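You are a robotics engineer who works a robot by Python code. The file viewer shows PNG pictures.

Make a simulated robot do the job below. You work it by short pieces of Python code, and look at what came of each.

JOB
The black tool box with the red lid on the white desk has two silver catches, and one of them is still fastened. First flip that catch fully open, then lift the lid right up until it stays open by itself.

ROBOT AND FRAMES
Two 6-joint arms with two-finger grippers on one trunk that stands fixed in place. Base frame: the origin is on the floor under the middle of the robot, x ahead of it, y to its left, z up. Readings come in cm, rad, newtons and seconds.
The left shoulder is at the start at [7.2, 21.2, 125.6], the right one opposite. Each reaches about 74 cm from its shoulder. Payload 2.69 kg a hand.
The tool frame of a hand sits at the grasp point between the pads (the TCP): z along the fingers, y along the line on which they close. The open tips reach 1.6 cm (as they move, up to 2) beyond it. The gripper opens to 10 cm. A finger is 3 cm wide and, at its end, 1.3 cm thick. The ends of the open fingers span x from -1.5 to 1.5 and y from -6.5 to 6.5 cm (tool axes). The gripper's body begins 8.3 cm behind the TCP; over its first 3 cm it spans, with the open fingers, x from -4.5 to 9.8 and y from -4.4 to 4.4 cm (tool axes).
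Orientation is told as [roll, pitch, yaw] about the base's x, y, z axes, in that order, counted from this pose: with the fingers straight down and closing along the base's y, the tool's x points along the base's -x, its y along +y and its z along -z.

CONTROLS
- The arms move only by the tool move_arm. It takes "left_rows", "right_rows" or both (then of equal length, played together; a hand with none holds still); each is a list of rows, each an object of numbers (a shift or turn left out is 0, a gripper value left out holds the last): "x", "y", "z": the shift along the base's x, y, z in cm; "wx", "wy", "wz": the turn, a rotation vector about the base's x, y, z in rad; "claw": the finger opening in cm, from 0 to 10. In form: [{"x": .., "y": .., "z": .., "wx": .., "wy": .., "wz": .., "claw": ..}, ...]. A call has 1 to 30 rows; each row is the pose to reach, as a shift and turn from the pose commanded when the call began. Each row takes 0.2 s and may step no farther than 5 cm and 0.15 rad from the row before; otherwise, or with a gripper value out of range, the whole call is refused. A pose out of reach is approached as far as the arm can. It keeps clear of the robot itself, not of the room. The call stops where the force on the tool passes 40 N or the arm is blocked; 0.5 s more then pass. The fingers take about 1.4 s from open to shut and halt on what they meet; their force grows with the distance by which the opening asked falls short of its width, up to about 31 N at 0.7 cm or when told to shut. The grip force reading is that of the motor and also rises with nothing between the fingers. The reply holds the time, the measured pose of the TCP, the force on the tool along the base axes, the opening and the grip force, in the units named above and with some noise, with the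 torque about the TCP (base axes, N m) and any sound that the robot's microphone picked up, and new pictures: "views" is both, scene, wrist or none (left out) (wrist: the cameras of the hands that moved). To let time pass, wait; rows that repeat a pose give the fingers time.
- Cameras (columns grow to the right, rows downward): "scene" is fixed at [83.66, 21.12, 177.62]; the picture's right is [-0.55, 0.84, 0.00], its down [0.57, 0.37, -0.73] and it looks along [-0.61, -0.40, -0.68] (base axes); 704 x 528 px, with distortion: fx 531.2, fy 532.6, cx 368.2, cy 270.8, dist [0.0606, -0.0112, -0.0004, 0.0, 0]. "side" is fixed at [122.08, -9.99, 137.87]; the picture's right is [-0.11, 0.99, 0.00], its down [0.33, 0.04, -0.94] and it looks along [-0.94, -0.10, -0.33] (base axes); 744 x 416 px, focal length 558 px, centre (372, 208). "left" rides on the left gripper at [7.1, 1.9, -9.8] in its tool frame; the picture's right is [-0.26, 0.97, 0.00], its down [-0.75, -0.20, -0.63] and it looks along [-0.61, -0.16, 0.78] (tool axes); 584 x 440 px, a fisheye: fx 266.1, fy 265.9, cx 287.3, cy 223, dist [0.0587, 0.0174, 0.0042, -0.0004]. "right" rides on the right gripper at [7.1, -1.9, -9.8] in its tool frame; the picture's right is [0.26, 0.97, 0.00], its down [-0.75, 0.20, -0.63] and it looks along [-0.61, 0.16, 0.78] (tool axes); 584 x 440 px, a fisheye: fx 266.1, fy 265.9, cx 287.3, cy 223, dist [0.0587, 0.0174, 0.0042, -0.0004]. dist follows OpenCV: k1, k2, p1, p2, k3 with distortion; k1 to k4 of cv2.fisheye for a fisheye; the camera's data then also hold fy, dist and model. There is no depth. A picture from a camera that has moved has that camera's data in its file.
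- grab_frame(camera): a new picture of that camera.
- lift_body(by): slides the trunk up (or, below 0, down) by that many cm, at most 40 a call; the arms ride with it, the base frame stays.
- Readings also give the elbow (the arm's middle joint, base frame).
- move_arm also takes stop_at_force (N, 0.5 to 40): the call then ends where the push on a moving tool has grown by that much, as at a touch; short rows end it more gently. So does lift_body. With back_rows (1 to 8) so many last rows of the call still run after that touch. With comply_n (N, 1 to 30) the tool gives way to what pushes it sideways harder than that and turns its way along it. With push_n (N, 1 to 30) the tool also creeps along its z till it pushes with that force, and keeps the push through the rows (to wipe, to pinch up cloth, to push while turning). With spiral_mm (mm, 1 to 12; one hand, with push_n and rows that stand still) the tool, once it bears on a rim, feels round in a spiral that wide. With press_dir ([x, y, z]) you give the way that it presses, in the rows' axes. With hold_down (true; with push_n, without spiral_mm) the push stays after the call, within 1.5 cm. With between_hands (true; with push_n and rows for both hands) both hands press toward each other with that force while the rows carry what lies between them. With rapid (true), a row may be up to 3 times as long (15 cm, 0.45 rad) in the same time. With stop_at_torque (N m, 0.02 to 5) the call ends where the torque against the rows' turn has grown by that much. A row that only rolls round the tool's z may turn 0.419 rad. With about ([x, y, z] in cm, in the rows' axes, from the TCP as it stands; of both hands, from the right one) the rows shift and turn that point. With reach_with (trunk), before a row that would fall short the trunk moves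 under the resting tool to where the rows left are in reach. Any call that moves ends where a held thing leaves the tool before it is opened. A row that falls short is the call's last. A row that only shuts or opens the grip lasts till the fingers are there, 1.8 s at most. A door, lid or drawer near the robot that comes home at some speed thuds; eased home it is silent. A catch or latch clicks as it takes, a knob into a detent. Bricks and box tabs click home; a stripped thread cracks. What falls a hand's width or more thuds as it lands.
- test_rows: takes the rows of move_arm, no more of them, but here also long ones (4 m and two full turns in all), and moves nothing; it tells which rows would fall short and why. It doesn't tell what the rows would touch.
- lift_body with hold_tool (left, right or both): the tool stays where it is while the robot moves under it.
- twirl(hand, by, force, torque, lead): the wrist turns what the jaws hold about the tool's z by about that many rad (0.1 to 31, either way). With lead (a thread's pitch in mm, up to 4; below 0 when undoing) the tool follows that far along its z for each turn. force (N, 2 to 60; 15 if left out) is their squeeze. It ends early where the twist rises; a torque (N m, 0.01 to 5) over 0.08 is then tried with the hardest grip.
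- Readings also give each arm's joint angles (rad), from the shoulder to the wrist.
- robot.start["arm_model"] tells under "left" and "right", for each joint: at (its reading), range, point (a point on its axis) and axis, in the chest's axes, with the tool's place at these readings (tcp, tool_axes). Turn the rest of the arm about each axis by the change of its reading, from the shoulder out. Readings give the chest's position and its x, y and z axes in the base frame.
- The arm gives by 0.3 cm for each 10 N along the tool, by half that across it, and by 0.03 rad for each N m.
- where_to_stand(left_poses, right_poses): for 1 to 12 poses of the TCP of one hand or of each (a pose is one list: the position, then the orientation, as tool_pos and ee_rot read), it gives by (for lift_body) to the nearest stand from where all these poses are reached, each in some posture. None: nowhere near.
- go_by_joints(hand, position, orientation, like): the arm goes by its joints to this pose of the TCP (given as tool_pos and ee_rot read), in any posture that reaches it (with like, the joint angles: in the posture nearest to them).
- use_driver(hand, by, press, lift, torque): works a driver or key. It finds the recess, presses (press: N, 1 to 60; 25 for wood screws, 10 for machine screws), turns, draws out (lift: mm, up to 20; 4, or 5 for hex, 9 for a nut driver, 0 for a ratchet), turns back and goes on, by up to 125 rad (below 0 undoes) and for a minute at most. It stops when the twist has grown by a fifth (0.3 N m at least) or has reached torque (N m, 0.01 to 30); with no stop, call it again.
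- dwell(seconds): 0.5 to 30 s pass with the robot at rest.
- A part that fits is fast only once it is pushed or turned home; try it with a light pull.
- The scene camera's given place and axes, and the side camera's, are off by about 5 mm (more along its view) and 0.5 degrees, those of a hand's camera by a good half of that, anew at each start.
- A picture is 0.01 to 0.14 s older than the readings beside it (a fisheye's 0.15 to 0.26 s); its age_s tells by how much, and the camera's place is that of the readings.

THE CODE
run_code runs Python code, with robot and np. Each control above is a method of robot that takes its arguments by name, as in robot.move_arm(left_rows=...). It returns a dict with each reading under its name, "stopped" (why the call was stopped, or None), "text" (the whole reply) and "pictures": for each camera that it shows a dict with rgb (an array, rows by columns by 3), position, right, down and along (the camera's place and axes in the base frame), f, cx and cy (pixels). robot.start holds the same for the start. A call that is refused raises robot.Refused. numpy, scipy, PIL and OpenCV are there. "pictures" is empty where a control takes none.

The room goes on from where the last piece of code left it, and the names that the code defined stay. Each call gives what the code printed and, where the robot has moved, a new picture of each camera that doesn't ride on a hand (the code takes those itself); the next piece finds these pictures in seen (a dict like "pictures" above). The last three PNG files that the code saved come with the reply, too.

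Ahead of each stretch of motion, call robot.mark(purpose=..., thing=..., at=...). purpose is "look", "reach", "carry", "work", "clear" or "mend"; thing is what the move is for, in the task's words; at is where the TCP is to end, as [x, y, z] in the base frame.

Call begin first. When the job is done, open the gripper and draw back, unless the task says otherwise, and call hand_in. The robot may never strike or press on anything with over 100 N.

Request:
begin()

```text
The code runs in /workdir/runs/start0.
t: 0.0
left_tool_pos: [27.14, 28.78, 119.01]
left_ee_rot: [-0.001, -0.001, -0.001]
left_ft_force: [1.1, -0.4, 0.1]
left_ft_torque: [0.0, 0.0, 0.01]
left_grip_width: 9.99
left_grasp_force: 0.1
left_joint angles: [0.115, 2.276, 0.0, 2.187, -0.908, 1.283, -2.632]
left_elbow: [8.52, 43.07, 144.78]
right_tool_pos: [18.32, -26.47, 127.42]
right_ee_rot: [0.0, -0.001, -0.001]
right_ft_force: [-0.2, 0.1, 1.1]
right_ft_torque: [-0.03, 0.0, -0.01]
right_grip_width: 9.99
right_grasp_force: 0.0
right_joint angles: [0.742, 2.115, 0.0, 2.262, -0.675, 1.777, -2.328]
right_elbow: [5.37, -45.35, 141.06]
trunk travel left (down, up): [-81.3, 12.7]
chest position: [-0.08, 0.0, 125.56]
chest axes: [[1.0, -0.0004, -0.0001], [0.0004, 1.0, 0.0], [0.0001, 0.0, 1.0]]
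at 0 s; pictures: scene, side
```

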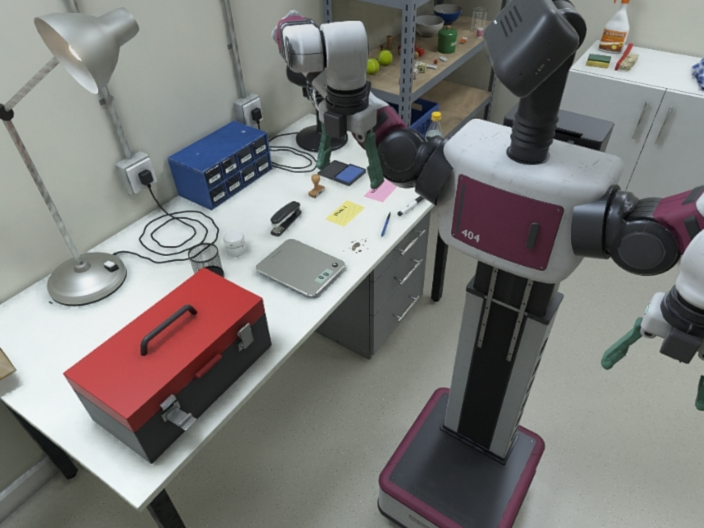

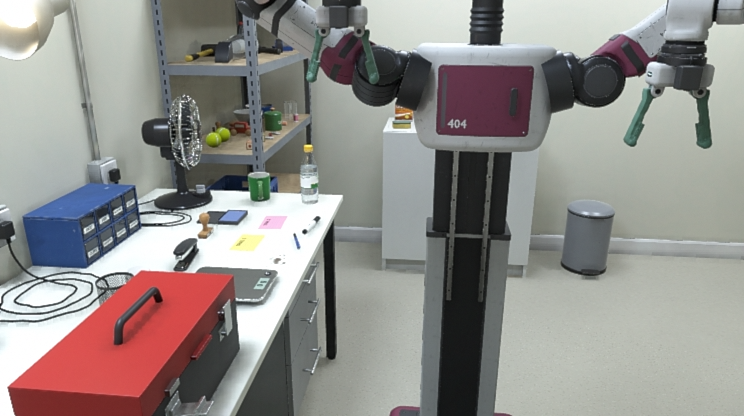

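```python
from PIL import Image
import cv2
S=robot.start
print(S.keys())
P=S['pictures']
for k,v in P.items():
    print(k,{a:(b if a!='rgb' else b.shape) for a,b in v.items()})
def crop(img,box,s,name):
    im=Image.fromarray(img).crop(box); im=im.resize((im.width*s,im.height*s),Image.BICUBIC); im.save(name)
crop(P['scene']['rgb'],(50,250,290,480),4,'a.png')
crop(P['side']['rgb'],(0,256,260,416),4,'b.png')
print(S['arm_model'])
r=robot.grab_frame(camera='right')
print(r['text'])
Image.fromarray(r['pictures']['right']['rgb']).save('c.png')
```

```text
dict_keys(['stopped', 'text', 't', 'left_tool_pos', 'left_ee_rot', 'left_ft_force', 'left_ft_torque', 'left_grip_width', 'left_grasp_force', 'left_joint angles', 'left_elbow', 'right_tool_pos', 'right_ee_rot', 'right_ft_force', 'right_ft_torque', 'right_grip_width', 'right_grasp_force', 'right_joint angles', 'right_elbow', 'trunk travel left (down, up)', 'chest position', 'chest axes', 'pictures', 'arm_model'])
scene {'position': array([ 83.66,  21.12, 177.62]), 'right': array([-0.5492,  0.8357,  0.    ]), 'down': array([ 0.5669,  0.3726, -0.7347]), 'along': array([-0.614 , -0.4035, -0.6784]), 'f': 531.2, 'cx': 368.2, 'cy': 270.8, 'fy': 532.6, 'dist': array([ 0.0606, -0.0112, -0.0004,  0.    ,  0.    ]), 'model': 'radial', 'age_s': 0.03, 'rgb': (528, 704, 3)}
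right {'position': array([ 11.16, -28.4 , 137.25]), 'right': array([-2.583e-01,  9.661e-01,  1.000e-04]), 'down': array([0.7496, 0.2004, 0.6309]), 'along': array([ 0.6094,  0.1631, -0.7759]), 'f': 266.1, 'cx': 287.3, 'cy': 223.0, 'fy': 265.9, 'dist': array([ 0.0587,  0.0174,  0.0042, -0.0004]), 'model': 'fisheye', 'age_s': 0.234, 'rgb': (440, 584, 3)}
left {'position': array([ 19.9 ,  30.51, 128.84]), 'right': array([2.579e-01, 9.662e-01, 3.000e-04]), 'down': array([ 0.7511, -0.2007,  0.629 ]), 'along': array([ 0.6077, -0.162 , -0.7774]), 'f': 266.1, 'cx': 287.3, 'cy': 223.0, 'fy': 265.9, 'dist': array([ 0.0587,  0.0174,  0.0042, -0.0004]), 'model': 'fisheye', 'age_s': 0.2, 'rgb': (440, 584, 3)}
side {'position': array([122.08,  -9.99, 137.87]), 'right': array([-0.1097,  0.994 ,  0.    ]), 'down': array([ 0.3273,  0.0361, -0.9442]), 'along': array([-0.9385, -0.1036, -0.3293]), 'f': 558.4, 'cx': 372.0, 'cy': 208.0, 'age_s': 0.039, 'rgb': (416, 744, 3)}
{'left': {'at': [0.11449, 2.27678, 0.0, 2.18655, -0.90757, 1.28264, -2.63248], 'range': [[-1.15192, 2.96706], [-0.40143, 2.56563], [0.0, 0.0], [0.03491, 2.51327], [-2.86234, 2.86234], [-2.00713, 2.00713], [-3.00197, 3.00197]], 'point': [[6.99, 14.8, 0.01], [7.21, 21.22, 0.02], [6.82, 27.79, 5.59], [8.65, 43.04, 18.91], [16.43, 41.18, 18.4], [27.05, 28.73, 13.85], [27.05, 28.73, 8.35]], 'axis': [[0.0, -0.9553, -0.2955], [0.9935, -0.0337, 0.1091], [0.0, 0.0, 0.0], [0.1049, 0.647, -0.7552], [-0.8371, 0.4675, 0.2842], [0.4877, 0.873, 0.0004], [-0.0002, -0.0003, 1.0]], 'slides': [False, False, False, False, False, False, False], 'tcp': [27.06, 28.74, -6.65], 'tool_axes': [[-1.0, 0.0003, -0.0002], [0.0003, 1.0, 0.0003], [0.0002, 0.0003, -1.0]]}, 'right': {'at': [0.74142, 2.11569, 0.0, 2.26177, -0.67509, 1.77744, -2.32914], 'range':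 [[-1.15192, 2.96706], [-0.40143, 2.56563], [0.0, 0.0], [0.03491, 2.51327], [-2.86234, 2.86234], [-2.00713, 2.00713], [-3.00197, 3.00197]], 'point': [[6.99, -14.8, 0.01], [8.28, -21.08, 0.48], [6.86, -28.62, 4.43], [5.59, -45.67, 15.42], [11.61, -41.82, 19.07], [18.24, -26.53, 22.37], [18.24, -26.53, 16.87]], 'axis': [[0.0, -0.9553, 0.2955], [-0.7374, -0.1996, -0.6453], [0.0, 0.0, 0.0], [-0.6552, 0.4431, 0.6118], [0.6727, 0.7108, 0.2057], [-0.7263, 0.6874, 0.0003], [0.0002, 0.0006, -1.0]], 'slides': [False, False, False, False, False, False, False], 'tcp': [18.24, -26.52, 1.87], 'tool_axes': [[-1.0, -0.0005, -0.0002], [-0.0005, 1.0, 0.0006], [0.0002, 0.0006, -1.0]]}}
taken
at 0 s; pictures: a.png, b.png, c.png
```

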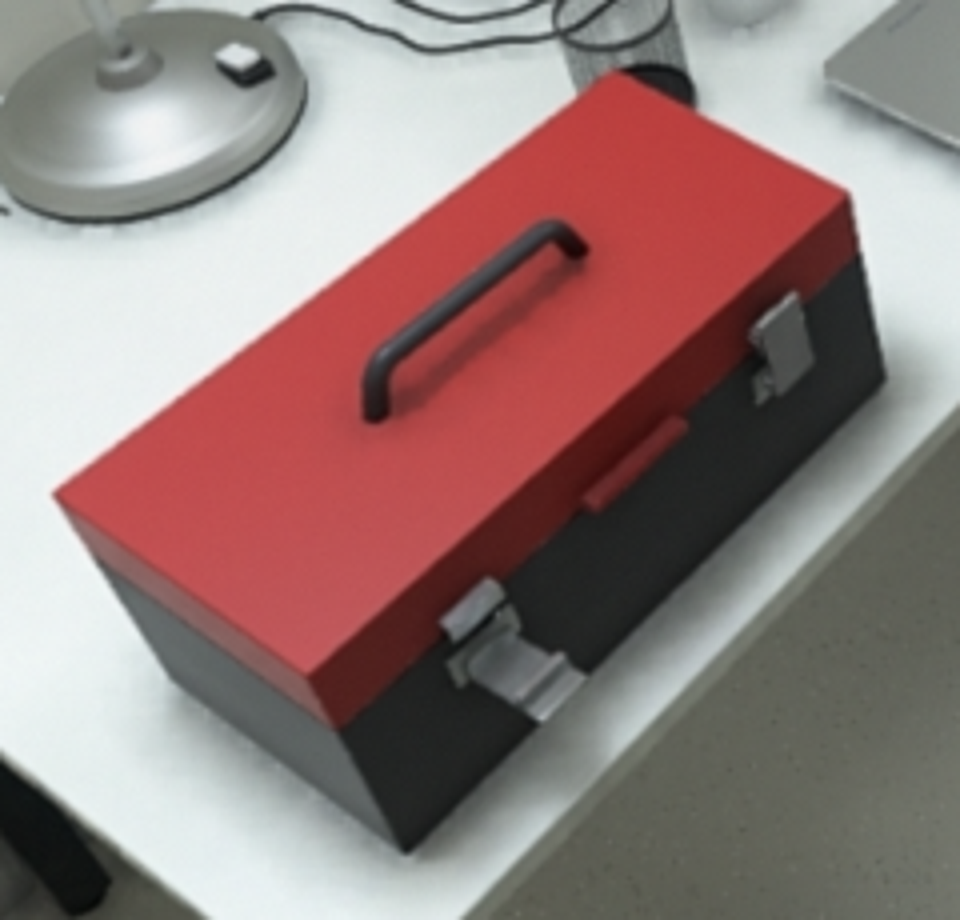

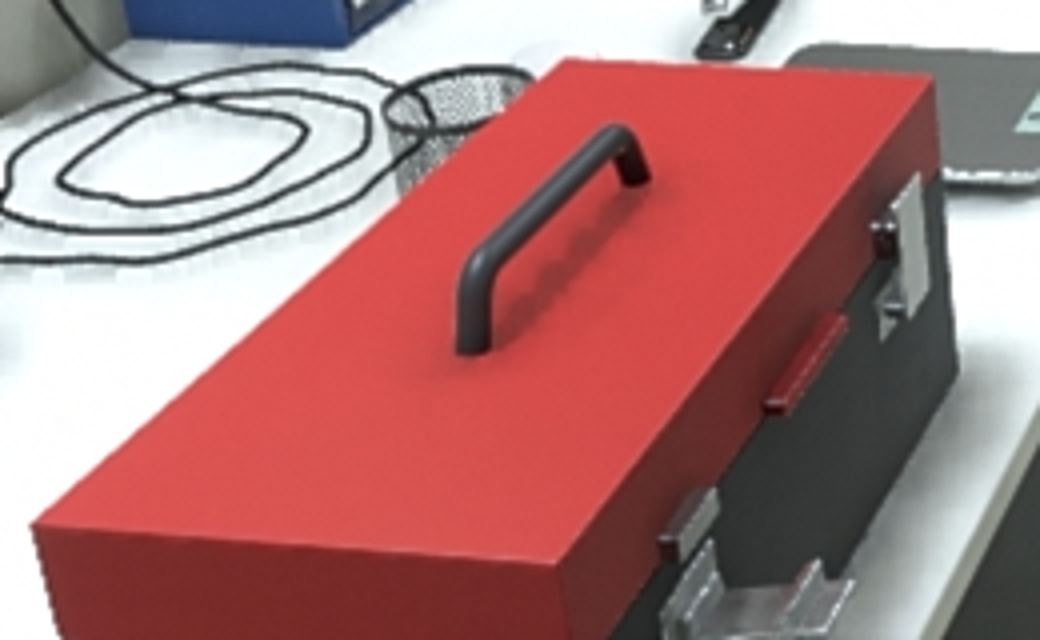

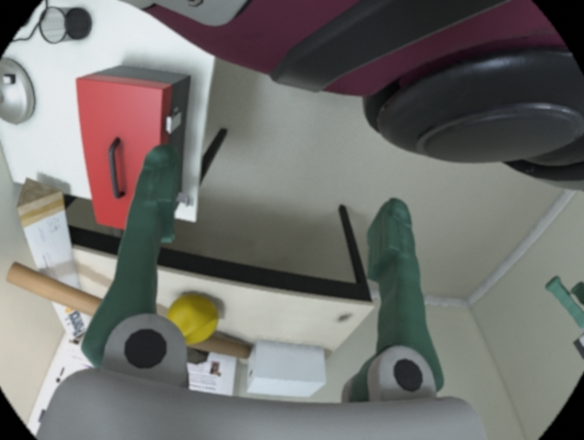

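```python
def Rcam(c): return np.array([c['right'],c['down'],c['along']])
def K(c): return np.array([[c['f'],0,c['cx']],[0,c.get('fy',c['f']),c['cy']],[0,0,1.]])
def ray(c,uv):
    p=np.array(uv,float).reshape(1,1,2)
    if c.get('model')=='fisheye': n=cv2.fisheye.undistortPoints(p,K(c),np.array(c['dist'],float))[0,0]
    elif 'dist' in c: n=cv2.undistortPoints(p,K(c),np.array(c['dist'],float))[0,0]
    else: n=np.array([(uv[0]-c['cx'])/c['f'],(uv[1]-c['cy'])/c['f']])
    d=Rcam(c).T@np.array([n[0],n[1],1]); return np.array(c['position'],float),d/np.linalg.norm(d)
def proj(c,X):
    X=np.atleast_2d(np.array(X,float)); q=(X-c['position'])@Rcam(c).T
    if c.get('model')=='fisheye':
        r=np.hypot(q[:,0],q[:,1]); th=np.arctan2(r,q[:,2]); k=c['dist']
        td=th*(1+k[0]*th**2+k[1]*th**4+k[2]*th**6+k[3]*th**8)
        return np.c_[c['cx']+c['f']*td*q[:,0]/r, c['cy']+c['fy']*td*q[:,1]/r]
    return cv2.projectPoints(q,np.zeros(3),np.zeros(3),K(c),np.array(c.get('dist',np.zeros(5)),float))[0][:,0]
def tri(obs):
    A=np.zeros((3,3));b=np.zeros(3)
    for c,uv in obs:
        o,d=ray(c,uv);M=np.eye(3)-np.outer(d,d);A+=M;b+=M@o
    X=np.linalg.solve(A,b)
    return X.round(2),[ (proj(c,X)[0]-uv).round(1) for c,uv in obs]
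def onplane(c,uv,ax,val):
    o,d=ray(c,uv); return o+d*(val-o[ax])/d[ax]
sc,sd,rc=P['scene'],P['side'],r['pictures']['right']
A=lambda x,y:(50+x/4-.5,250+y/4-.5)
B=lambda x,y:(x/4-.5,256+y/4-.5)
pts={'backnear':((616,68),(566,58)),'frontnear':((849,192),(934,76)),'frontfar':((308,676),(557,565)),'backfar':((54,493),(33,524)),
'hfar':((376,415),(473,350)),'hnear':((577,252),(636,180)),'bottomnear':((886,379),(959,372)),'catchtopnear':((796,292),(919,173)),'catchtopfar':((762,325),(895,207)),'lipnear':((686,422),(846,318)),'lipfar':((597,506),(785,402)),'seamnear':((860,255),(942,168))}
for k,(a,b) in pts.items(): print(k,*tri([(sc,A(*a)),(sd,B(*b))]))
crop(rc['rgb'],(60,50,220,240),5,'c.png')
crop(sc['rgb'],(225,310,270,360),18,'a.png')
crop(sd['rgb'],(205,290,250,345),16,'b.png')
```

```text
backnear [ 23.35 -68.47  87.56] [array([-1.4, -1.3]), array([1.9, 1.4])]
frontnear [ 23.72 -48.75  87.79] [array([-1.3, -1.3]), array([1.7, 1.3])]
frontfar [ 61.77 -48.69  87.59] [array([-1.7, -1.7]), array([2.7, 1.8])]
backfar [ 61.84 -68.1   87.73] [array([-2. , -1.5]), array([3. , 1.8])]
hfar [ 49.8  -58.51  87.81] [array([-1.6, -1.5]), array([2.4, 1.6])]
hnear [ 35.85 -58.5   87.86] [array([-1.6, -1.5]), array([2.2, 1.5])]
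bottomnear [ 23.45 -48.94  70.24] [array([-1.1, -1.3]), array([1.7, 1.2])]
catchtopnear [ 30.14 -47.39  85.84] [array([-1.3, -1.4]), array([1.8, 1.3])]
catchtopfar [ 32.82 -47.59  85.46] [array([-1.4, -1.5]), array([2. , 1.4])]
lipnear [ 39.21 -47.66  83.44] [array([-1.4, -1.5]), array([2. , 1.4])]
lipfar [ 45.87 -47.61  83.5 ] [array([-1.7, -1.8]), array([2.6, 1.8])]
seamnear [ 23.94 -48.63  82.67] [array([-1.4, -1.5]), array([1.9, 1.4])]
at 0 s; pictures: c.png, a.png, b.png
```

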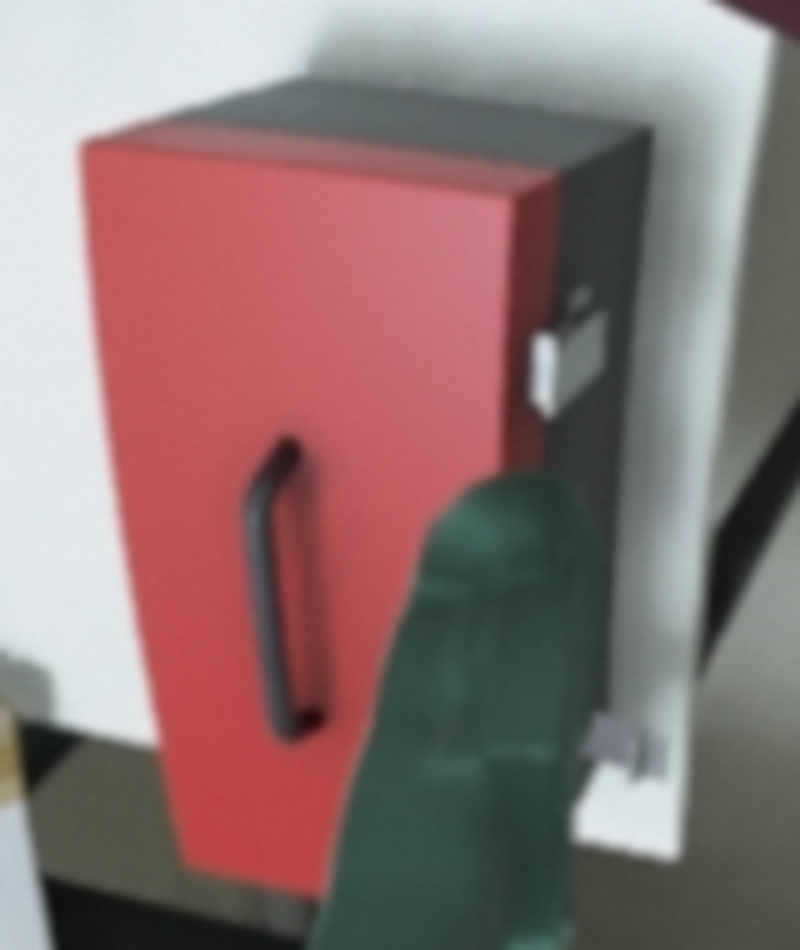

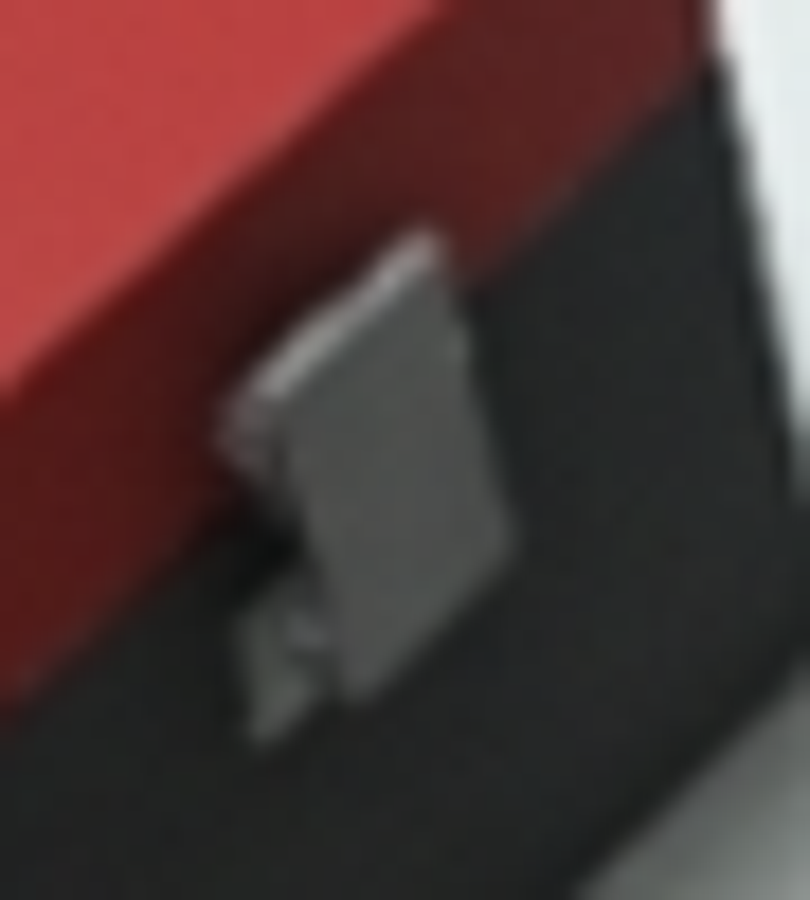

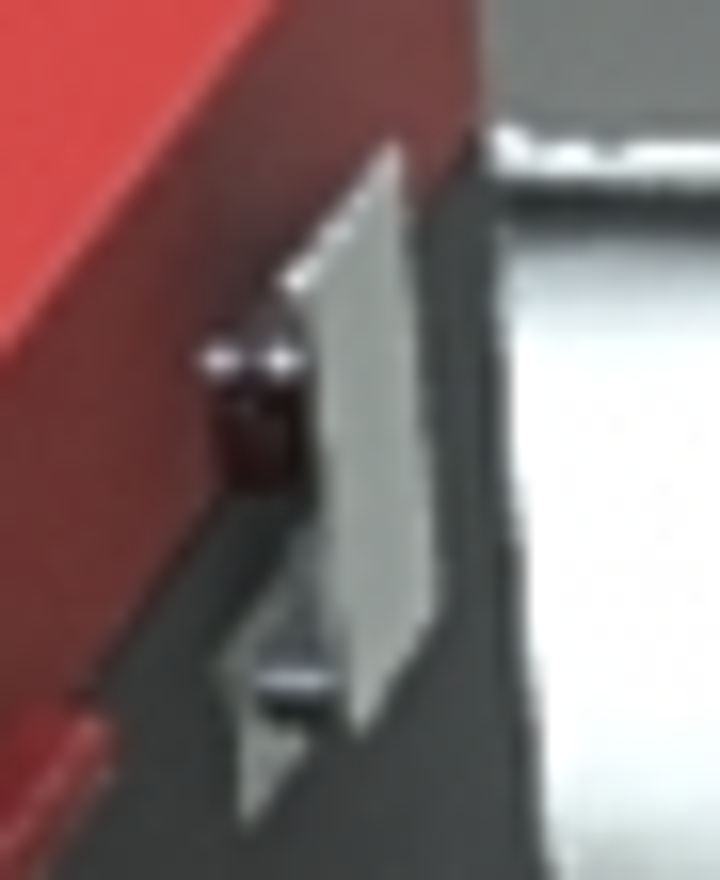

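```python
def avg(cam,n=8):
    fs=[robot.grab_frame(camera=cam)['pictures'][cam] for i in range(n)]
    c=dict(fs[-1]); c['rgb']=np.mean([f['rgb'].astype(float) for f in fs],0).round().astype(np.uint8); return c
sc,sd,rc,lc=avg('scene'),avg('side'),avg('right'),avg('left')
def cropg(img,box,s,name,g=1.0,pts=None,step=10):
    from PIL import ImageDraw
    a=(255*(img/255.)**g).astype(np.uint8)
    im=Image.fromarray(a).crop(box); im=im.resize((im.width*s,im.height*s),Image.LANCZOS)
    d=ImageDraw.Draw(im)
    if pts is not None:
        for u,v in pts:
            x,y=(u+.5-box[0])*s,(v+.5-box[1])*s; d.ellipse((x-3,y-3,x+3,y+3),outline=(0,255,255))
    im.save(name)
cropg(sc['rgb'],(150,385,205,440),16,'a.png',0.8)
cropg(sd['rgb'],(155,368,225,416),14,'b.png',0.8)
cropg(lc['rgb'],(0,0,584,440),2,'c.png')
```

```text
at 0 s; pictures: a.png, b.png, c.png
```

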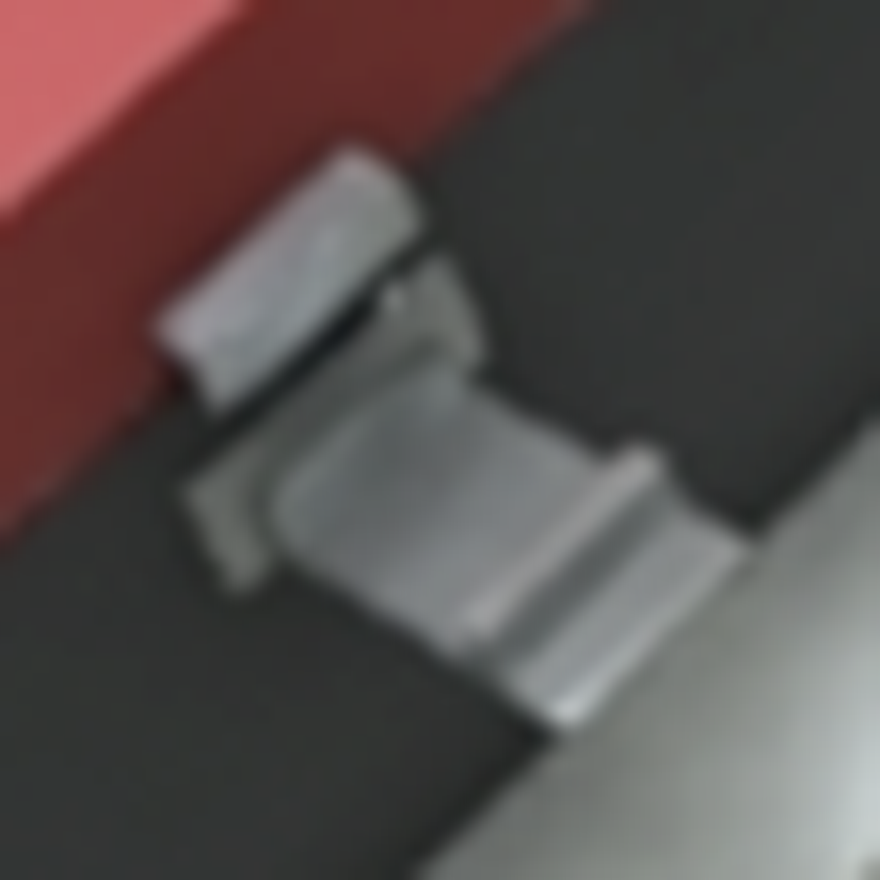

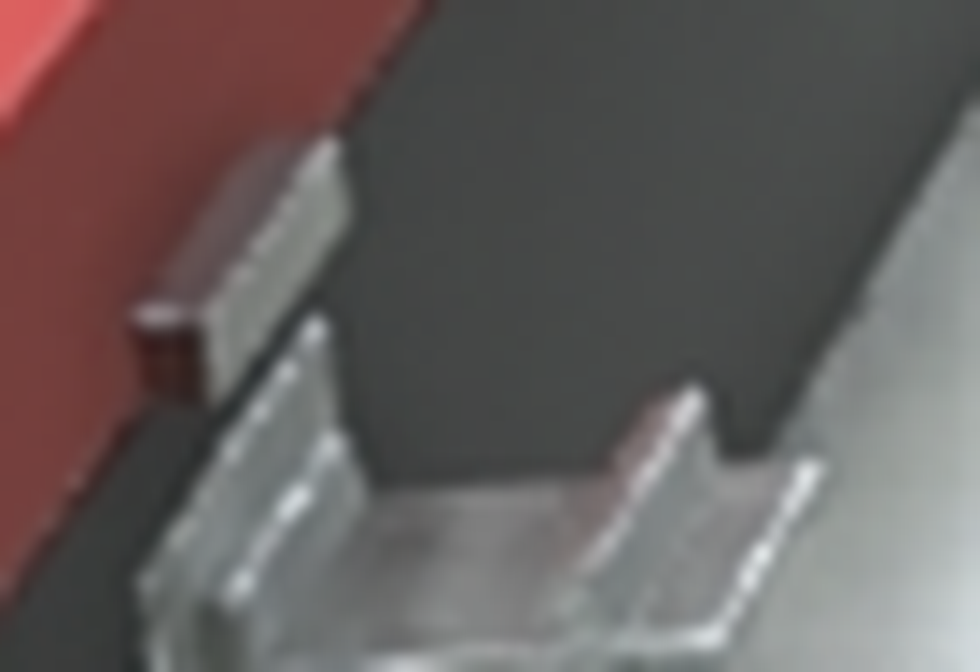

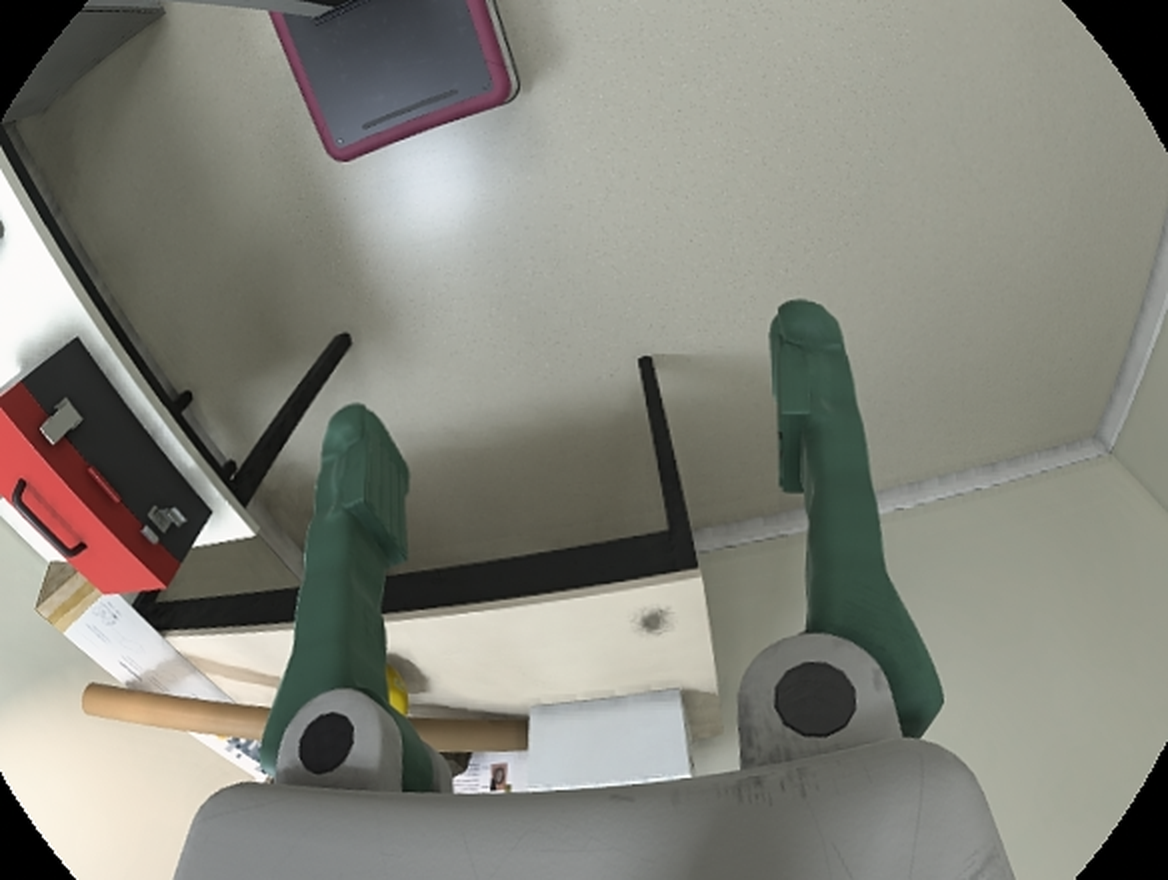

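```python
cropg(lc['rgb'],(0,160,120,310),8,'a.png',0.8)
cropg(rc['rgb'],(65,55,205,145),8,'b.png',0.8)
cropg(sc['rgb'],(185,260,285,390),8,'c.png',0.8)
```

```text
at 0 s; pictures: a.png, b.png, c.png
```

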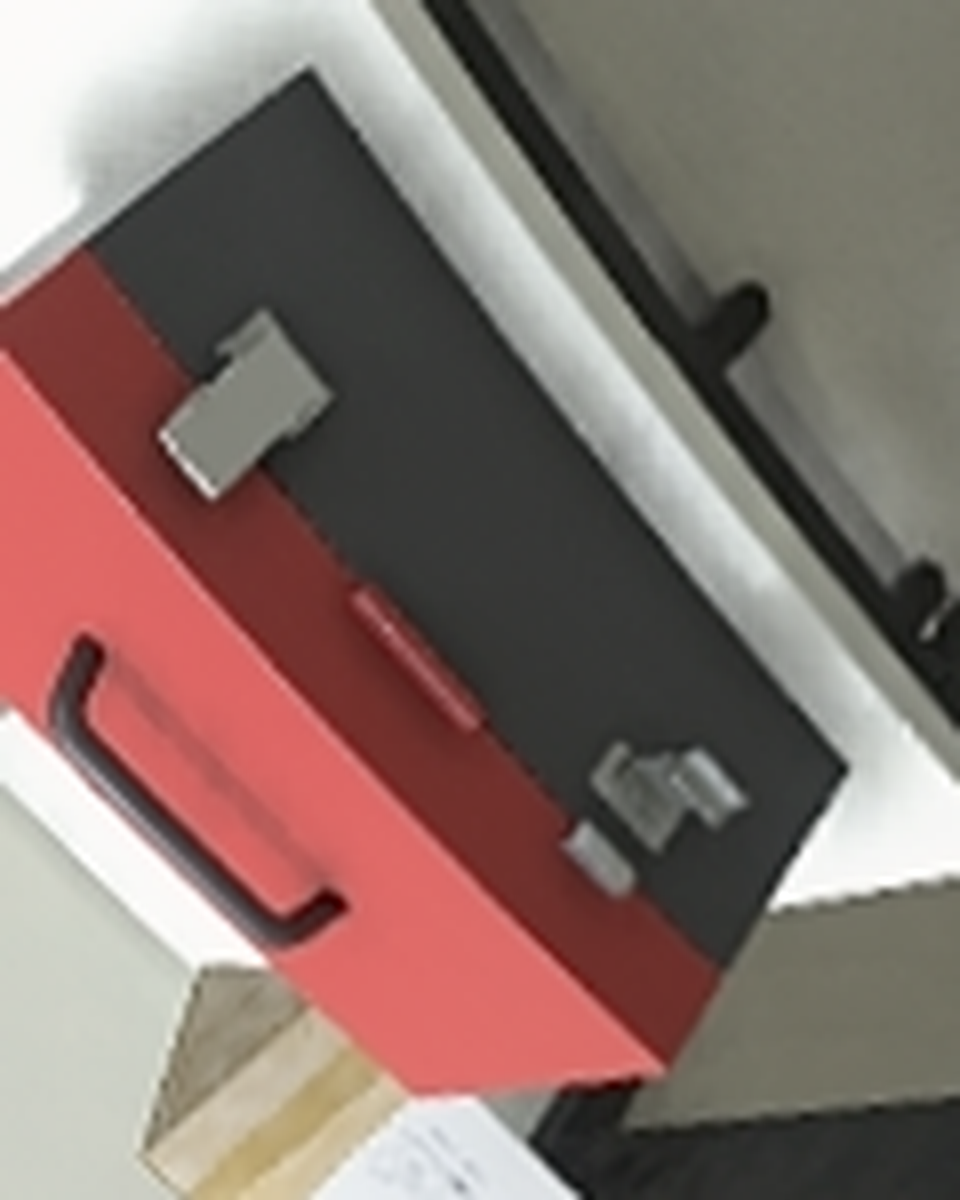

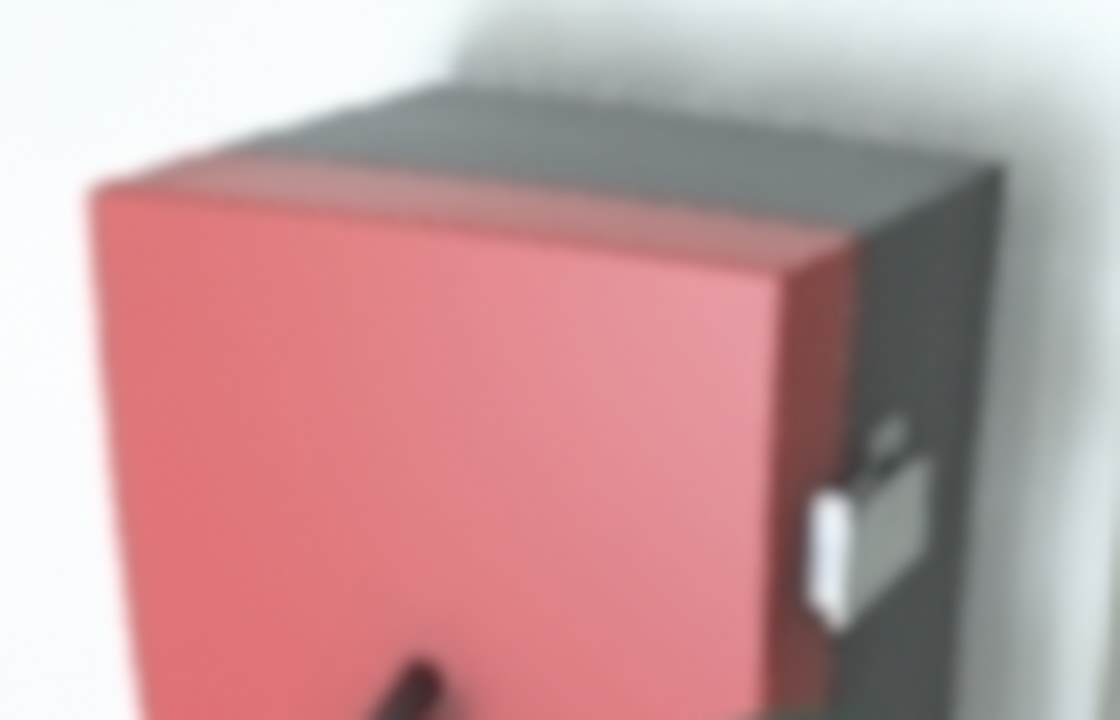

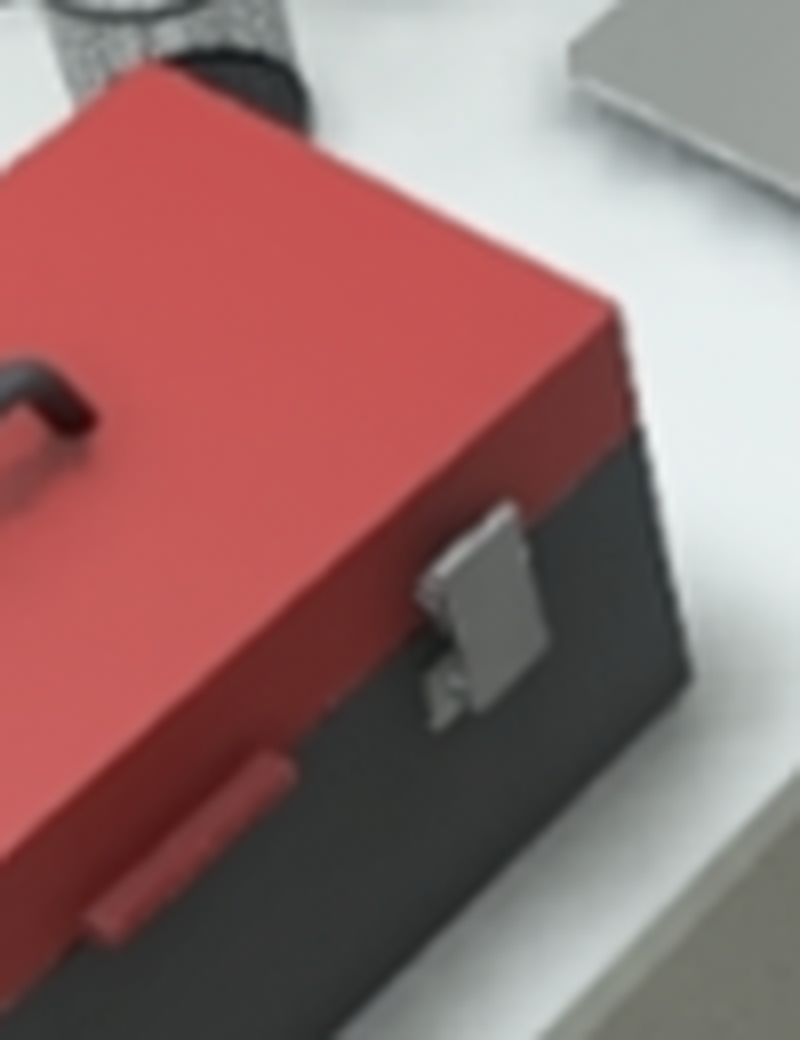

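```python
from scipy.optimize import least_squares
from scipy.spatial.transform import Rotation as Rot
def F(x0,y0,s): return lambda x,y:(x0+x/s-.5,y0+y/s-.5)
L8=F(0,160,8);R8=F(65,55,8);S8=F(185,260,8);R5=F(60,50,5);S18=F(225,310,18);D16=F(205,290,16);S16=F(150,385,16);D14=F(155,368,14)
obs={
'backnear':dict(sc=S8(150,60),sd=B(566,58),rc=R8(88,188)),
'frontnear':dict(sc=S8(619,303),sd=B(934,76),rc=R8(782,276)),
'frontfar':dict(sc=A(308,676),sd=B(557,565),lc=L8(666,1073)),
'backfar':dict(sc=A(54,493),sd=B(33,524),lc=L8(412,1098),rc=R5(185,865)),
'hfar':dict(sc=A(376,415),sd=B(473,350),lc=L8(334,902),rc=R5(312,718)),
'hnear':dict(sc=A(577,252),sd=B(636,180),lc=L8(90,648),rc=R8(422,678)),
'bottomnear':dict(sc=S8(693,680),sd=B(959,372),lc=L8(311,66),rc=R8(1005,164)),
'bottomfar':dict(sc=A(407,855),lc=L8(850,770)),
'seamnear':dict(sc=S8(639,424),sd=B(942,168),lc=L8(88,243),rc=R8(862,238)),
'seamfar':dict(sc=A(335,731),lc=L8(723,972)),
'ctn':dict(sc=S18(435,235),sd=D16(398,142),lc=L8(160,433),rc=R8(850,497)),
'ctf':dict(sc=S18(272,405),sd=D16(300,285),lc=L8(211,498),rc=R8(843,632)),
'cbn':dict(sc=S18(520,548),sd=D16(442,605),rc=R8(932,455)),
'cbf':dict(sc=S18(355,712),sd=D16(360,742),rc=R8(924,555)),
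'otn':dict(sc=S16(748,548),sd=D14(818,465),lc=L8(698,752)),
'otf':dict(sc=S16(568,725),sd=D14(718,638),lc=L8(747,800)),
'lipn':dict(sc=S8(295,765),sd=B(846,318),lc=L8(362,590)),
'lipf':dict(sc=S8(110,938),sd=B(785,402),lc=L8(482,722)),
}
cams=dict(sc=sc,sd=sd,rc=rc,lc=lc)
mount=dict(sc='sc',sd='sd',rc='rc',lc='lc')
def adj(c,p):
    c=dict(c);Rm=Rcam(c); c['position']=c['position']+Rm.T@p[:3]
    Rn=Rot.from_rotvec(p[3:]).as_matrix()@Rm
    c['right'],c['down'],c['along']=Rn; return c
def bundle(obs,cams,mount,sig=0.5):
    names=list(obs); ms=['sc','sd','rc','lc']
    X0=np.array([tri([(cams[k],v) for k,v in obs[n].items()])[0] for n in names])
    def res(v):
        cp={m:v[6*i:6*i+6] for i,m in enumerate(ms)}; X=v[24:].reshape(-1,3); out=[]
        cs={k:adj(c,cp[mount[k]]) for k,c in cams.items()}
        for k in cs:
            idx=[i for i,n in enumerate(names) if k in obs[n]]
            if idx: out+=list(((proj(cs[k],X[idx])-np.array([obs[names[i]][k] for i in idx]))/sig).ravel())
        for m in ms:
            s=1 if m in('sc','sd') else .55
            out+=list(cp[m]/(s*np.array([.35,.35,.6,.006,.006,.006])))
        return np.array(out)
    s=least_squares(res,np.r_[np.zeros(24),X0.ravel()],loss='soft_l1')
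    cp={m:s.x[6*i:6*i+6] for i,m in enumerate(ms)}
    X=dict(zip(names,s.x[24:].reshape(-1,3)))
    print('rms',np.sqrt(np.mean(s.fun**2)))
    for m in ms: print(m,cp[m].round(4))
    for n in names: print(n,X[n].round(2))
    return cp,X
cp,X=bundle(obs,cams,mount)
SC,SD=adj(sc,cp['sc']),adj(sd,cp['sd'])
print('lamp base',onplane(SC,(87,280),2,72))
print('lamp bulb',tri([(SC,(76,50)),(SD,(12,12))]))
print('desk edge',onplane(SC,(140,509),2,70.5),onplane(SC,(435,203),2,70.5),onplane(SC,(0,303),2,70.5))
```

```text
rms 0.576440889315294
sc [-0.1208 -0.0974  0.0457  0.0015  0.0045 -0.0092]
sd [ 0.0478 -0.0591 -0.2727  0.0019 -0.0045 -0.0066]
rc [ 0.0202  0.007   0.2272 -0.0018 -0.0037 -0.    ]
lc [-0.0203 -0.0399 -0.1065 -0.001   0.0006  0.    ]
backnear [ 24.58 -67.57  88.65]
frontnear [ 24.62 -48.32  88.56]
frontfar [ 62.35 -48.51  88.48]
backfar [ 62.24 -67.86  88.62]
hfar [ 50.4  -58.21  88.68]
hnear [ 36.55 -58.13  88.68]
bottomnear [ 24.7  -48.47  71.35]
bottomfar [ 62.41 -48.6   71.42]
seamnear [ 24.74 -48.34  83.46]
seamfar [ 62.38 -48.89  83.29]
ctn [ 30.92 -47.    86.59]
ctf [ 34.12 -47.    86.52]
cbn [ 31.09 -46.92  80.49]
cbf [ 34.12 -46.91  80.44]
otn [ 52.99 -42.37  80.88]
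otf [ 55.92 -42.36  80.89]
lipn [ 40.11 -47.27  84.35]
lipf [ 46.85 -47.22  84.49]
lamp base [  35.05029245 -107.75940144   72.        ]
lamp bulb (array([ 26.84, -82.66, 138.47]), [array([1. , 0.8]), array([-1.1, -0.9])])
desk edge [ 69.73379106 -43.41134425  70.5       ] [-53.53632443 -42.52756606  70.5       ] [  52.6344706  -121.32526545   70.5       ]
at 0 s; pictures: none, as the robot has not moved
```

```python
AM=S['arm_model']['right']
def fk(q,zc=125.56,full=False):
    T=np.eye(4);pts=[]
    for i in range(7):
        a=np.array(AM['axis'][i]);p=np.array(AM['point'][i])
        pts.append(T[:3,:3]@p+T[:3,3])
        if np.linalg.norm(a)<.5: continue
        Rm=Rot.from_rotvec(a/np.linalg.norm(a)*(q[i]-AM['at'][i])).as_matrix()
        M=np.eye(4);M[:3,:3]=Rm;M[:3,3]=p-Rm@p;T=T@M
    off=np.array([-0.08,0,zc])
    pos=T[:3,:3]@np.array(AM['tcp'])+T[:3,3]+off; Rt=T[:3,:3]@np.array(AM['tool_axes']).T
    return (pos,Rt,np.array(pts)+off) if full else (pos,Rt)
IDX=[0,1,3,4,5,6];rng=np.array(AM['range'])[IDX]
def ik(pos,Rt,q0,zc):
    def f(v):
        q=np.zeros(7);q[IDX]=v;p,Rr=fk(q,zc)
        return np.r_[p-pos,20*Rot.from_matrix(Rr@Rt.T).as_rotvec()]
    s=least_squares(f,np.clip(np.array(q0)[IDX],rng[:,0]+1e-3,rng[:,1]-1e-3),bounds=(rng[:,0],rng[:,1]))
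    q=np.zeros(7);q[IDX]=s.x;return q,np.linalg.norm(s.fun)
R0=np.diag([-1.,1,-1])
def R_of(rpy): return Rot.from_euler('xyz',rpy).as_matrix()@R0
def rpy_of(Rt): return Rot.from_matrix(Rt@R0.T).as_euler('xyz')
def Rcatch(pitch):
    a=np.radians(pitch);z=np.array([0,-np.cos(a),-np.sin(a)]);x=np.array([0,-np.sin(a),np.cos(a)]);return np.c_[x,np.cross(z,x),z]
def Rlid(pitch,psi,side=1):
    a=np.radians(pitch);b=np.radians(psi);d=np.array([0,-np.cos(a),-np.sin(a)]);ex=np.array([1.,0,0])
    z=d*np.cos(b)+ex*np.sin(b);x=side*(ex*np.cos(b)-d*np.sin(b));return np.c_[x,np.cross(z,x),z]
def interp(p0,Ra,p1,Rb,n):
    w=Rot.from_matrix(Rb@Ra.T).as_rotvec()
    return [(np.array(p0)+(np.array(p1)-p0)*t,Rot.from_rotvec(w*t).as_matrix()@Ra) for t in np.arange(1,n+1)/n]
q0=np.array(S['right_joint angles'])
np.set_printoptions(precision=2,suppress=True,linewidth=150)
for dz in (0,-8,-15,-22):
  for side in (1,-1):
    zc=125.56+dz
    keys=[(np.array(S['right_tool_pos'])+[0,0,dz],R0),([32.5,-45,93],Rcatch(75)),([32.5,-46.5,87],Rcatch(75)),([32.5,-43,85],Rcatch(40)),([32.5,-41.7,81],Rcatch(5)),([41.5,-45.5,87],Rlid(25,15,side)),([41,-56,100],Rlid(40,20,side)),([40,-66,103],Rlid(50,20,side)),([40,-75,99],Rlid(58,25,side))]
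    q=q0;print('dz',dz,'side',side)
    for (pa,Ra),(pb,Rb) in zip(keys,keys[1:]):
        em=0
        for p,Rt in interp(np.array(pa,float),Ra,pb,Rb,6): q,e=ik(p,Rt,q,zc);em=max(em,e)
        print('  ',pb,q,round(em,2),round(e,2),fk(q,zc,True)[2][3])
```

```text
dz 0 side 1
   [32.5, -45, 93] [-1.11  2.57  0.    1.93 -2.51  0.13 -3.  ] 6.75 6.75 [ 22.91 -40.32 138.62]
   [32.5, -46.5, 87] [-1.15  2.57  0.    1.89 -2.52  0.1  -3.  ] 9.81 9.81 [ 23.12 -40.53 137.93]
   [32.5, -43, 85] [-1.12  2.57  0.    2.05 -2.55  0.44 -3.  ] 17.57 17.57 [ 22.97 -40.37 138.45]
   [32.5, -41.7, 81] [-1.15  2.57  0.    2.17 -2.7   0.77 -3.  ] 27.82 27.82 [ 23.09 -40.49 138.04]
   [41.5, -45.5, 87] [-1.12  2.57  0.    2.09 -2.86  0.58 -3.  ] 36.81 36.81 [ 22.96 -40.36 138.46]
   [41, -56, 100] [-1.15  2.57  0.    1.94 -2.86  0.72 -3.  ] 35.54 31.21 [ 23.11 -40.52 137.95]
   [40, -66, 103] [-1.15  2.57  0.    1.65 -2.86  0.45 -3.  ] 30.83 29.93 [ 23.12 -40.53 137.93]
   [40, -75, 99] [-1.15  2.57  0.    1.53 -2.86  0.34 -3.  ] 31.3 31.3 [ 23.12 -40.53 137.93]
dz 0 side -1
   [32.5, -45, 93] [-1.11  2.57  0.    1.93 -2.51  0.13 -3.  ] 6.75 6.75 [ 22.91 -40.32 138.62]
   [32.5, -46.5, 87] [-1.15  2.57  0.    1.89 -2.52  0.1  -3.  ] 9.81 9.81 [ 23.12 -40.53 137.93]
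   [32.5, -43, 85] [-1.12  2.57  0.    2.05 -2.55  0.44 -3.  ] 17.57 17.57 [ 22.97 -40.37 138.45]
   [32.5, -41.7, 81] [-1.15  2.57  0.    2.17 -2.7   0.77 -3.  ] 27.82 27.82 [ 23.09 -40.49 138.04]
   [41.5, -45.5, 87] [-1.15  2.57  0.    1.58 -1.3   0.14 -2.95] 26.33 19.52 [ 23.12 -40.53 137.93]
   [41, -56, 100] [-1.07  2.57  0.    1.49 -1.79  0.31 -2.45] 17.19 6.03 [ 22.73 -40.15 139.16]
   [40, -66, 103] [-1.15  2.4   0.    1.25 -1.44  0.2  -2.93] 4.82 1.89 [ 19.55 -43.62 137.22]
   [40, -75, 99] [-1.15  2.2   0.    1.2  -1.49  0.04 -3.  ] 9.37 9.37 [ 14.81 -46.51 135.91]
dz -8 side 1
   [32.5, -45, 93] [-0.92  2.57  0.    2.12 -2.44  0.4  -3.  ] 8.28 6.96 [ 21.72 -39.46 133.38]
   [32.5, -46.5, 87] [-1.1   2.57  0.    1.93 -2.51  0.17 -3.  ] 6.67 6.03 [ 22.87 -40.27 130.76]
   [32.5, -43, 85] [-0.99  2.57  0.    2.19 -2.52  0.65 -3.  ] 13.28 13.28 [ 22.2  -39.75 132.43]
   [32.5, -41.7, 81] [-1.05  2.57  0.    2.28 -2.65  0.97 -3.  ] 23.37 23.37 [ 22.58 -40.03 131.54]
   [41.5, -45.5, 87] [-1.04  2.57  0.    2.21 -2.86  0.8  -3.  ] 35.19 35.19 [ 22.57 -40.02 131.57]
   [41, -56, 100] [-1.09  2.57  0.    2.09 -2.86  1.05 -3.  ] 34.24 31.62 [ 22.81 -40.22 130.92]
   [40, -66, 103] [-1.15  2.57  0.    0.97 -2.86 -0.57 -3.  ] 31.38 30.58 [ 23.12 -40.53 129.93]
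   [40, -75, 99] [-1.15  2.57  0.    1.38 -2.86  0.25 -3.  ] 30.52 30.52 [ 23.12 -40.53 129.93]
dz -8 side -1
   [32.5, -45, 93] [-0.92  2.57  0.    2.12 -2.44  0.4  -3.  ] 8.28 6.96 [ 21.72 -39.46 133.38]
   [32.5, -46.5, 87] [-1.1   2.57  0.    1.93 -2.51  0.17 -3.  ] 6.67 6.03 [ 22.87 -40.27 130.76]
   [32.5, -43, 85] [-0.99  2.57  0.    2.19 -2.52  0.65 -3.  ] 13.28 13.28 [ 22.2  -39.75 132.43]
   [32.5, -41.7, 81] [-1.05  2.57  0.    2.28 -2.65  0.97 -3.  ] 23.37 23.37 [ 22.58 -40.03 131.54]
   [41.5, -45.5, 87] [-0.86  2.57  0.    1.95 -2.29  0.57 -1.98] 21.81 15.88 [ 21.21 -39.2  134.23]
   [41, -56, 100] [-0.83  2.57  0.    1.7  -2.06  0.61 -2.22] 13.49 2.08 [ 20.94 -39.07 134.65]
   [40, -66, 103] [-0.82  2.28  0.    1.3  -1.59  0.47 -3.  ] 1.1 1.1 [ 15.68 -44.62 131.42]
   [40, -75, 99] [-1.15  2.25  0.    1.1  -1.45  0.07 -3.  ] 6.21 6.21 [ 16.08 -45.85 128.3 ]
dz -15 side 1
   [32.5, -45, 93] [-0.71  2.57  0.    2.3  -2.33  0.66 -3.  ] 13.91 9.87 [ 19.77 -38.6  129.16]
   [32.5, -46.5, 87] [-0.93  2.57  0.    2.11 -2.45  0.43 -3.  ] 9.45 7.43 [ 21.76 -39.48 126.3 ]
   [32.5, -43, 85] [-0.84  2.57  0.    2.32 -2.45  0.85 -3.  ] 10.85 10.85 [ 21.07 -39.13 127.44]
   [32.5, -41.7, 81] [-0.94  2.57  0.    2.38 -2.59  1.15 -3.  ] 20.1 20.1 [ 21.88 -39.56 126.07]
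   [41.5, -45.5, 87] [-0.99  2.57  0.    2.35 -2.86  1.04 -3.  ] 34.67 34.67 [ 22.2  -39.75 125.43]
   [41, -56, 100] [-1.05  2.57  0.    2.23 -2.86  1.34 -3.  ] 33.99 32.76 [ 22.61 -40.05 124.47]
   [40, -66, 103] [-1.15  2.57  0.    0.4  -2.86 -1.32 -3.  ] 32.65 29.83 [ 23.12 -40.53 122.93]
   [40, -75, 99] [-1.15  2.53  0.    0.82 -2.86 -0.55 -3.  ] 30.58 30.58 [ 22.38 -41.24 122.81]
dz -15 side -1
   [32.5, -45, 93] [-0.71  2.57  0.    2.3  -2.33  0.66 -3.  ] 13.91 9.87 [ 19.77 -38.6  129.16]
   [32.5, -46.5, 87] [-0.93  2.57  0.    2.11 -2.45  0.43 -3.  ] 9.45 7.43 [ 21.76 -39.48 126.3 ]
   [32.5, -43, 85] [-0.84  2.57  0.    2.32 -2.45  0.85 -3.  ] 10.85 10.85 [ 21.07 -39.13 127.44]
   [32.5, -41.7, 81] [-0.94  2.57  0.    2.38 -2.59  1.15 -3.  ] 20.1 20.1 [ 21.88 -39.56 126.07]
   [41.5, -45.5, 87] [-0.71  2.57  0.    2.04 -2.25  0.73 -2.03] 18.39 12.39 [ 19.77 -38.6  129.16]
   [41, -56, 100] [-0.6   2.51  0.    1.7  -1.9   0.79 -2.49] 10.09 0.0 [ 17.82 -39.49 129.7 ]
   [40, -66, 103] [-0.48  2.19  0.    1.36 -1.76  0.77 -3.  ] 2.98 2.98 [ 12.62 -45.31 125.22]
   [40, -75, 99] [-0.91  2.19  0.    1.11 -1.59  0.25 -3.  ] 6.75 6.75 [ 14.18 -46.13 122.54]
dz -22 side 1
   [32.5, -45, 93] [ 0.46  1.63  0.    2.51 -1.56  2.01 -3.  ] 19.96 19.96 [ 13.29 -49.32 107.22]
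   [32.5, -46.5, 87] [-0.71  2.57  0.    2.29 -2.34  0.69 -3.  ] 20.26 10.67 [ 19.8  -38.61 122.12]
   [32.5, -43, 85] [-0.68  2.57  0.    2.44 -2.37  1.04 -3.  ] 10.07 10.07 [ 19.43 -38.48 122.54]
   [32.5, -41.7, 81] [-0.83  2.57  0.    2.48 -2.53  1.33 -3.  ] 17.5 17.5 [ 20.91 -39.05 120.69]
   [41.5, -45.5, 87] [-0.95  2.57  0.    2.49 -2.86  1.32 -3.  ] 34.89 34.89 [ 21.93 -39.58 118.98]
   [41, -56, 100] [-1.04  2.57  0.    2.35 -2.86  1.64 -3.  ] 34.5 34.5 [ 22.55 -40.   117.62]
   [40, -66, 103] [-1.15  2.57  0.    0.04 -2.86 -1.65 -3.  ] 34.67 28.41 [ 23.12 -40.53 115.93]
   [40, -75, 99] [-1.15  2.48  0.    0.34 -2.86 -1.15 -3.  ] 29.68 29.68 [ 21.43 -42.1  115.63]
dz -22 side -1
   [32.5, -45, 93] [ 0.46  1.63  0.    2.51 -1.56  2.01 -3.  ] 19.96 19.96 [ 13.29 -49.32 107.22]
   [32.5, -46.5, 87] [-0.71  2.57  0.    2.29 -2.34  0.69 -3.  ] 20.26 10.67 [ 19.8  -38.61 122.12]
   [32.5, -43, 85] [-0.68  2.57  0.    2.44 -2.37  1.04 -3.  ] 10.07 10.07 [ 19.43 -38.48 122.54]
   [32.5, -41.7, 81] [-0.83  2.57  0.    2.48 -2.53  1.33 -3.  ] 17.5 17.5 [ 20.91 -39.05 120.69]
   [41.5, -45.5, 87] [-0.54  2.57  0.    2.07 -2.13  0.87 -2.18] 15.58 9.5 [ 17.76 -38.   124.1 ]
   [41, -56, 100] [-0.27  2.35  0.    1.66 -1.8   1.02 -2.86] 7.32 0.0 [ 12.59 -42.08 122.63]
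   [40, -66, 103] [-0.3   2.21  0.    1.36 -1.79  0.95 -3.  ] 5.15 5.15 [ 11.82 -44.59 119.71]
   [40, -75, 99] [-0.62  2.15  0.    1.12 -1.73  0.5  -3.  ] 8.41 8.41 [ 12.59 -46.17 116.61]
at 0 s; pictures: none, as the robot has not moved
```

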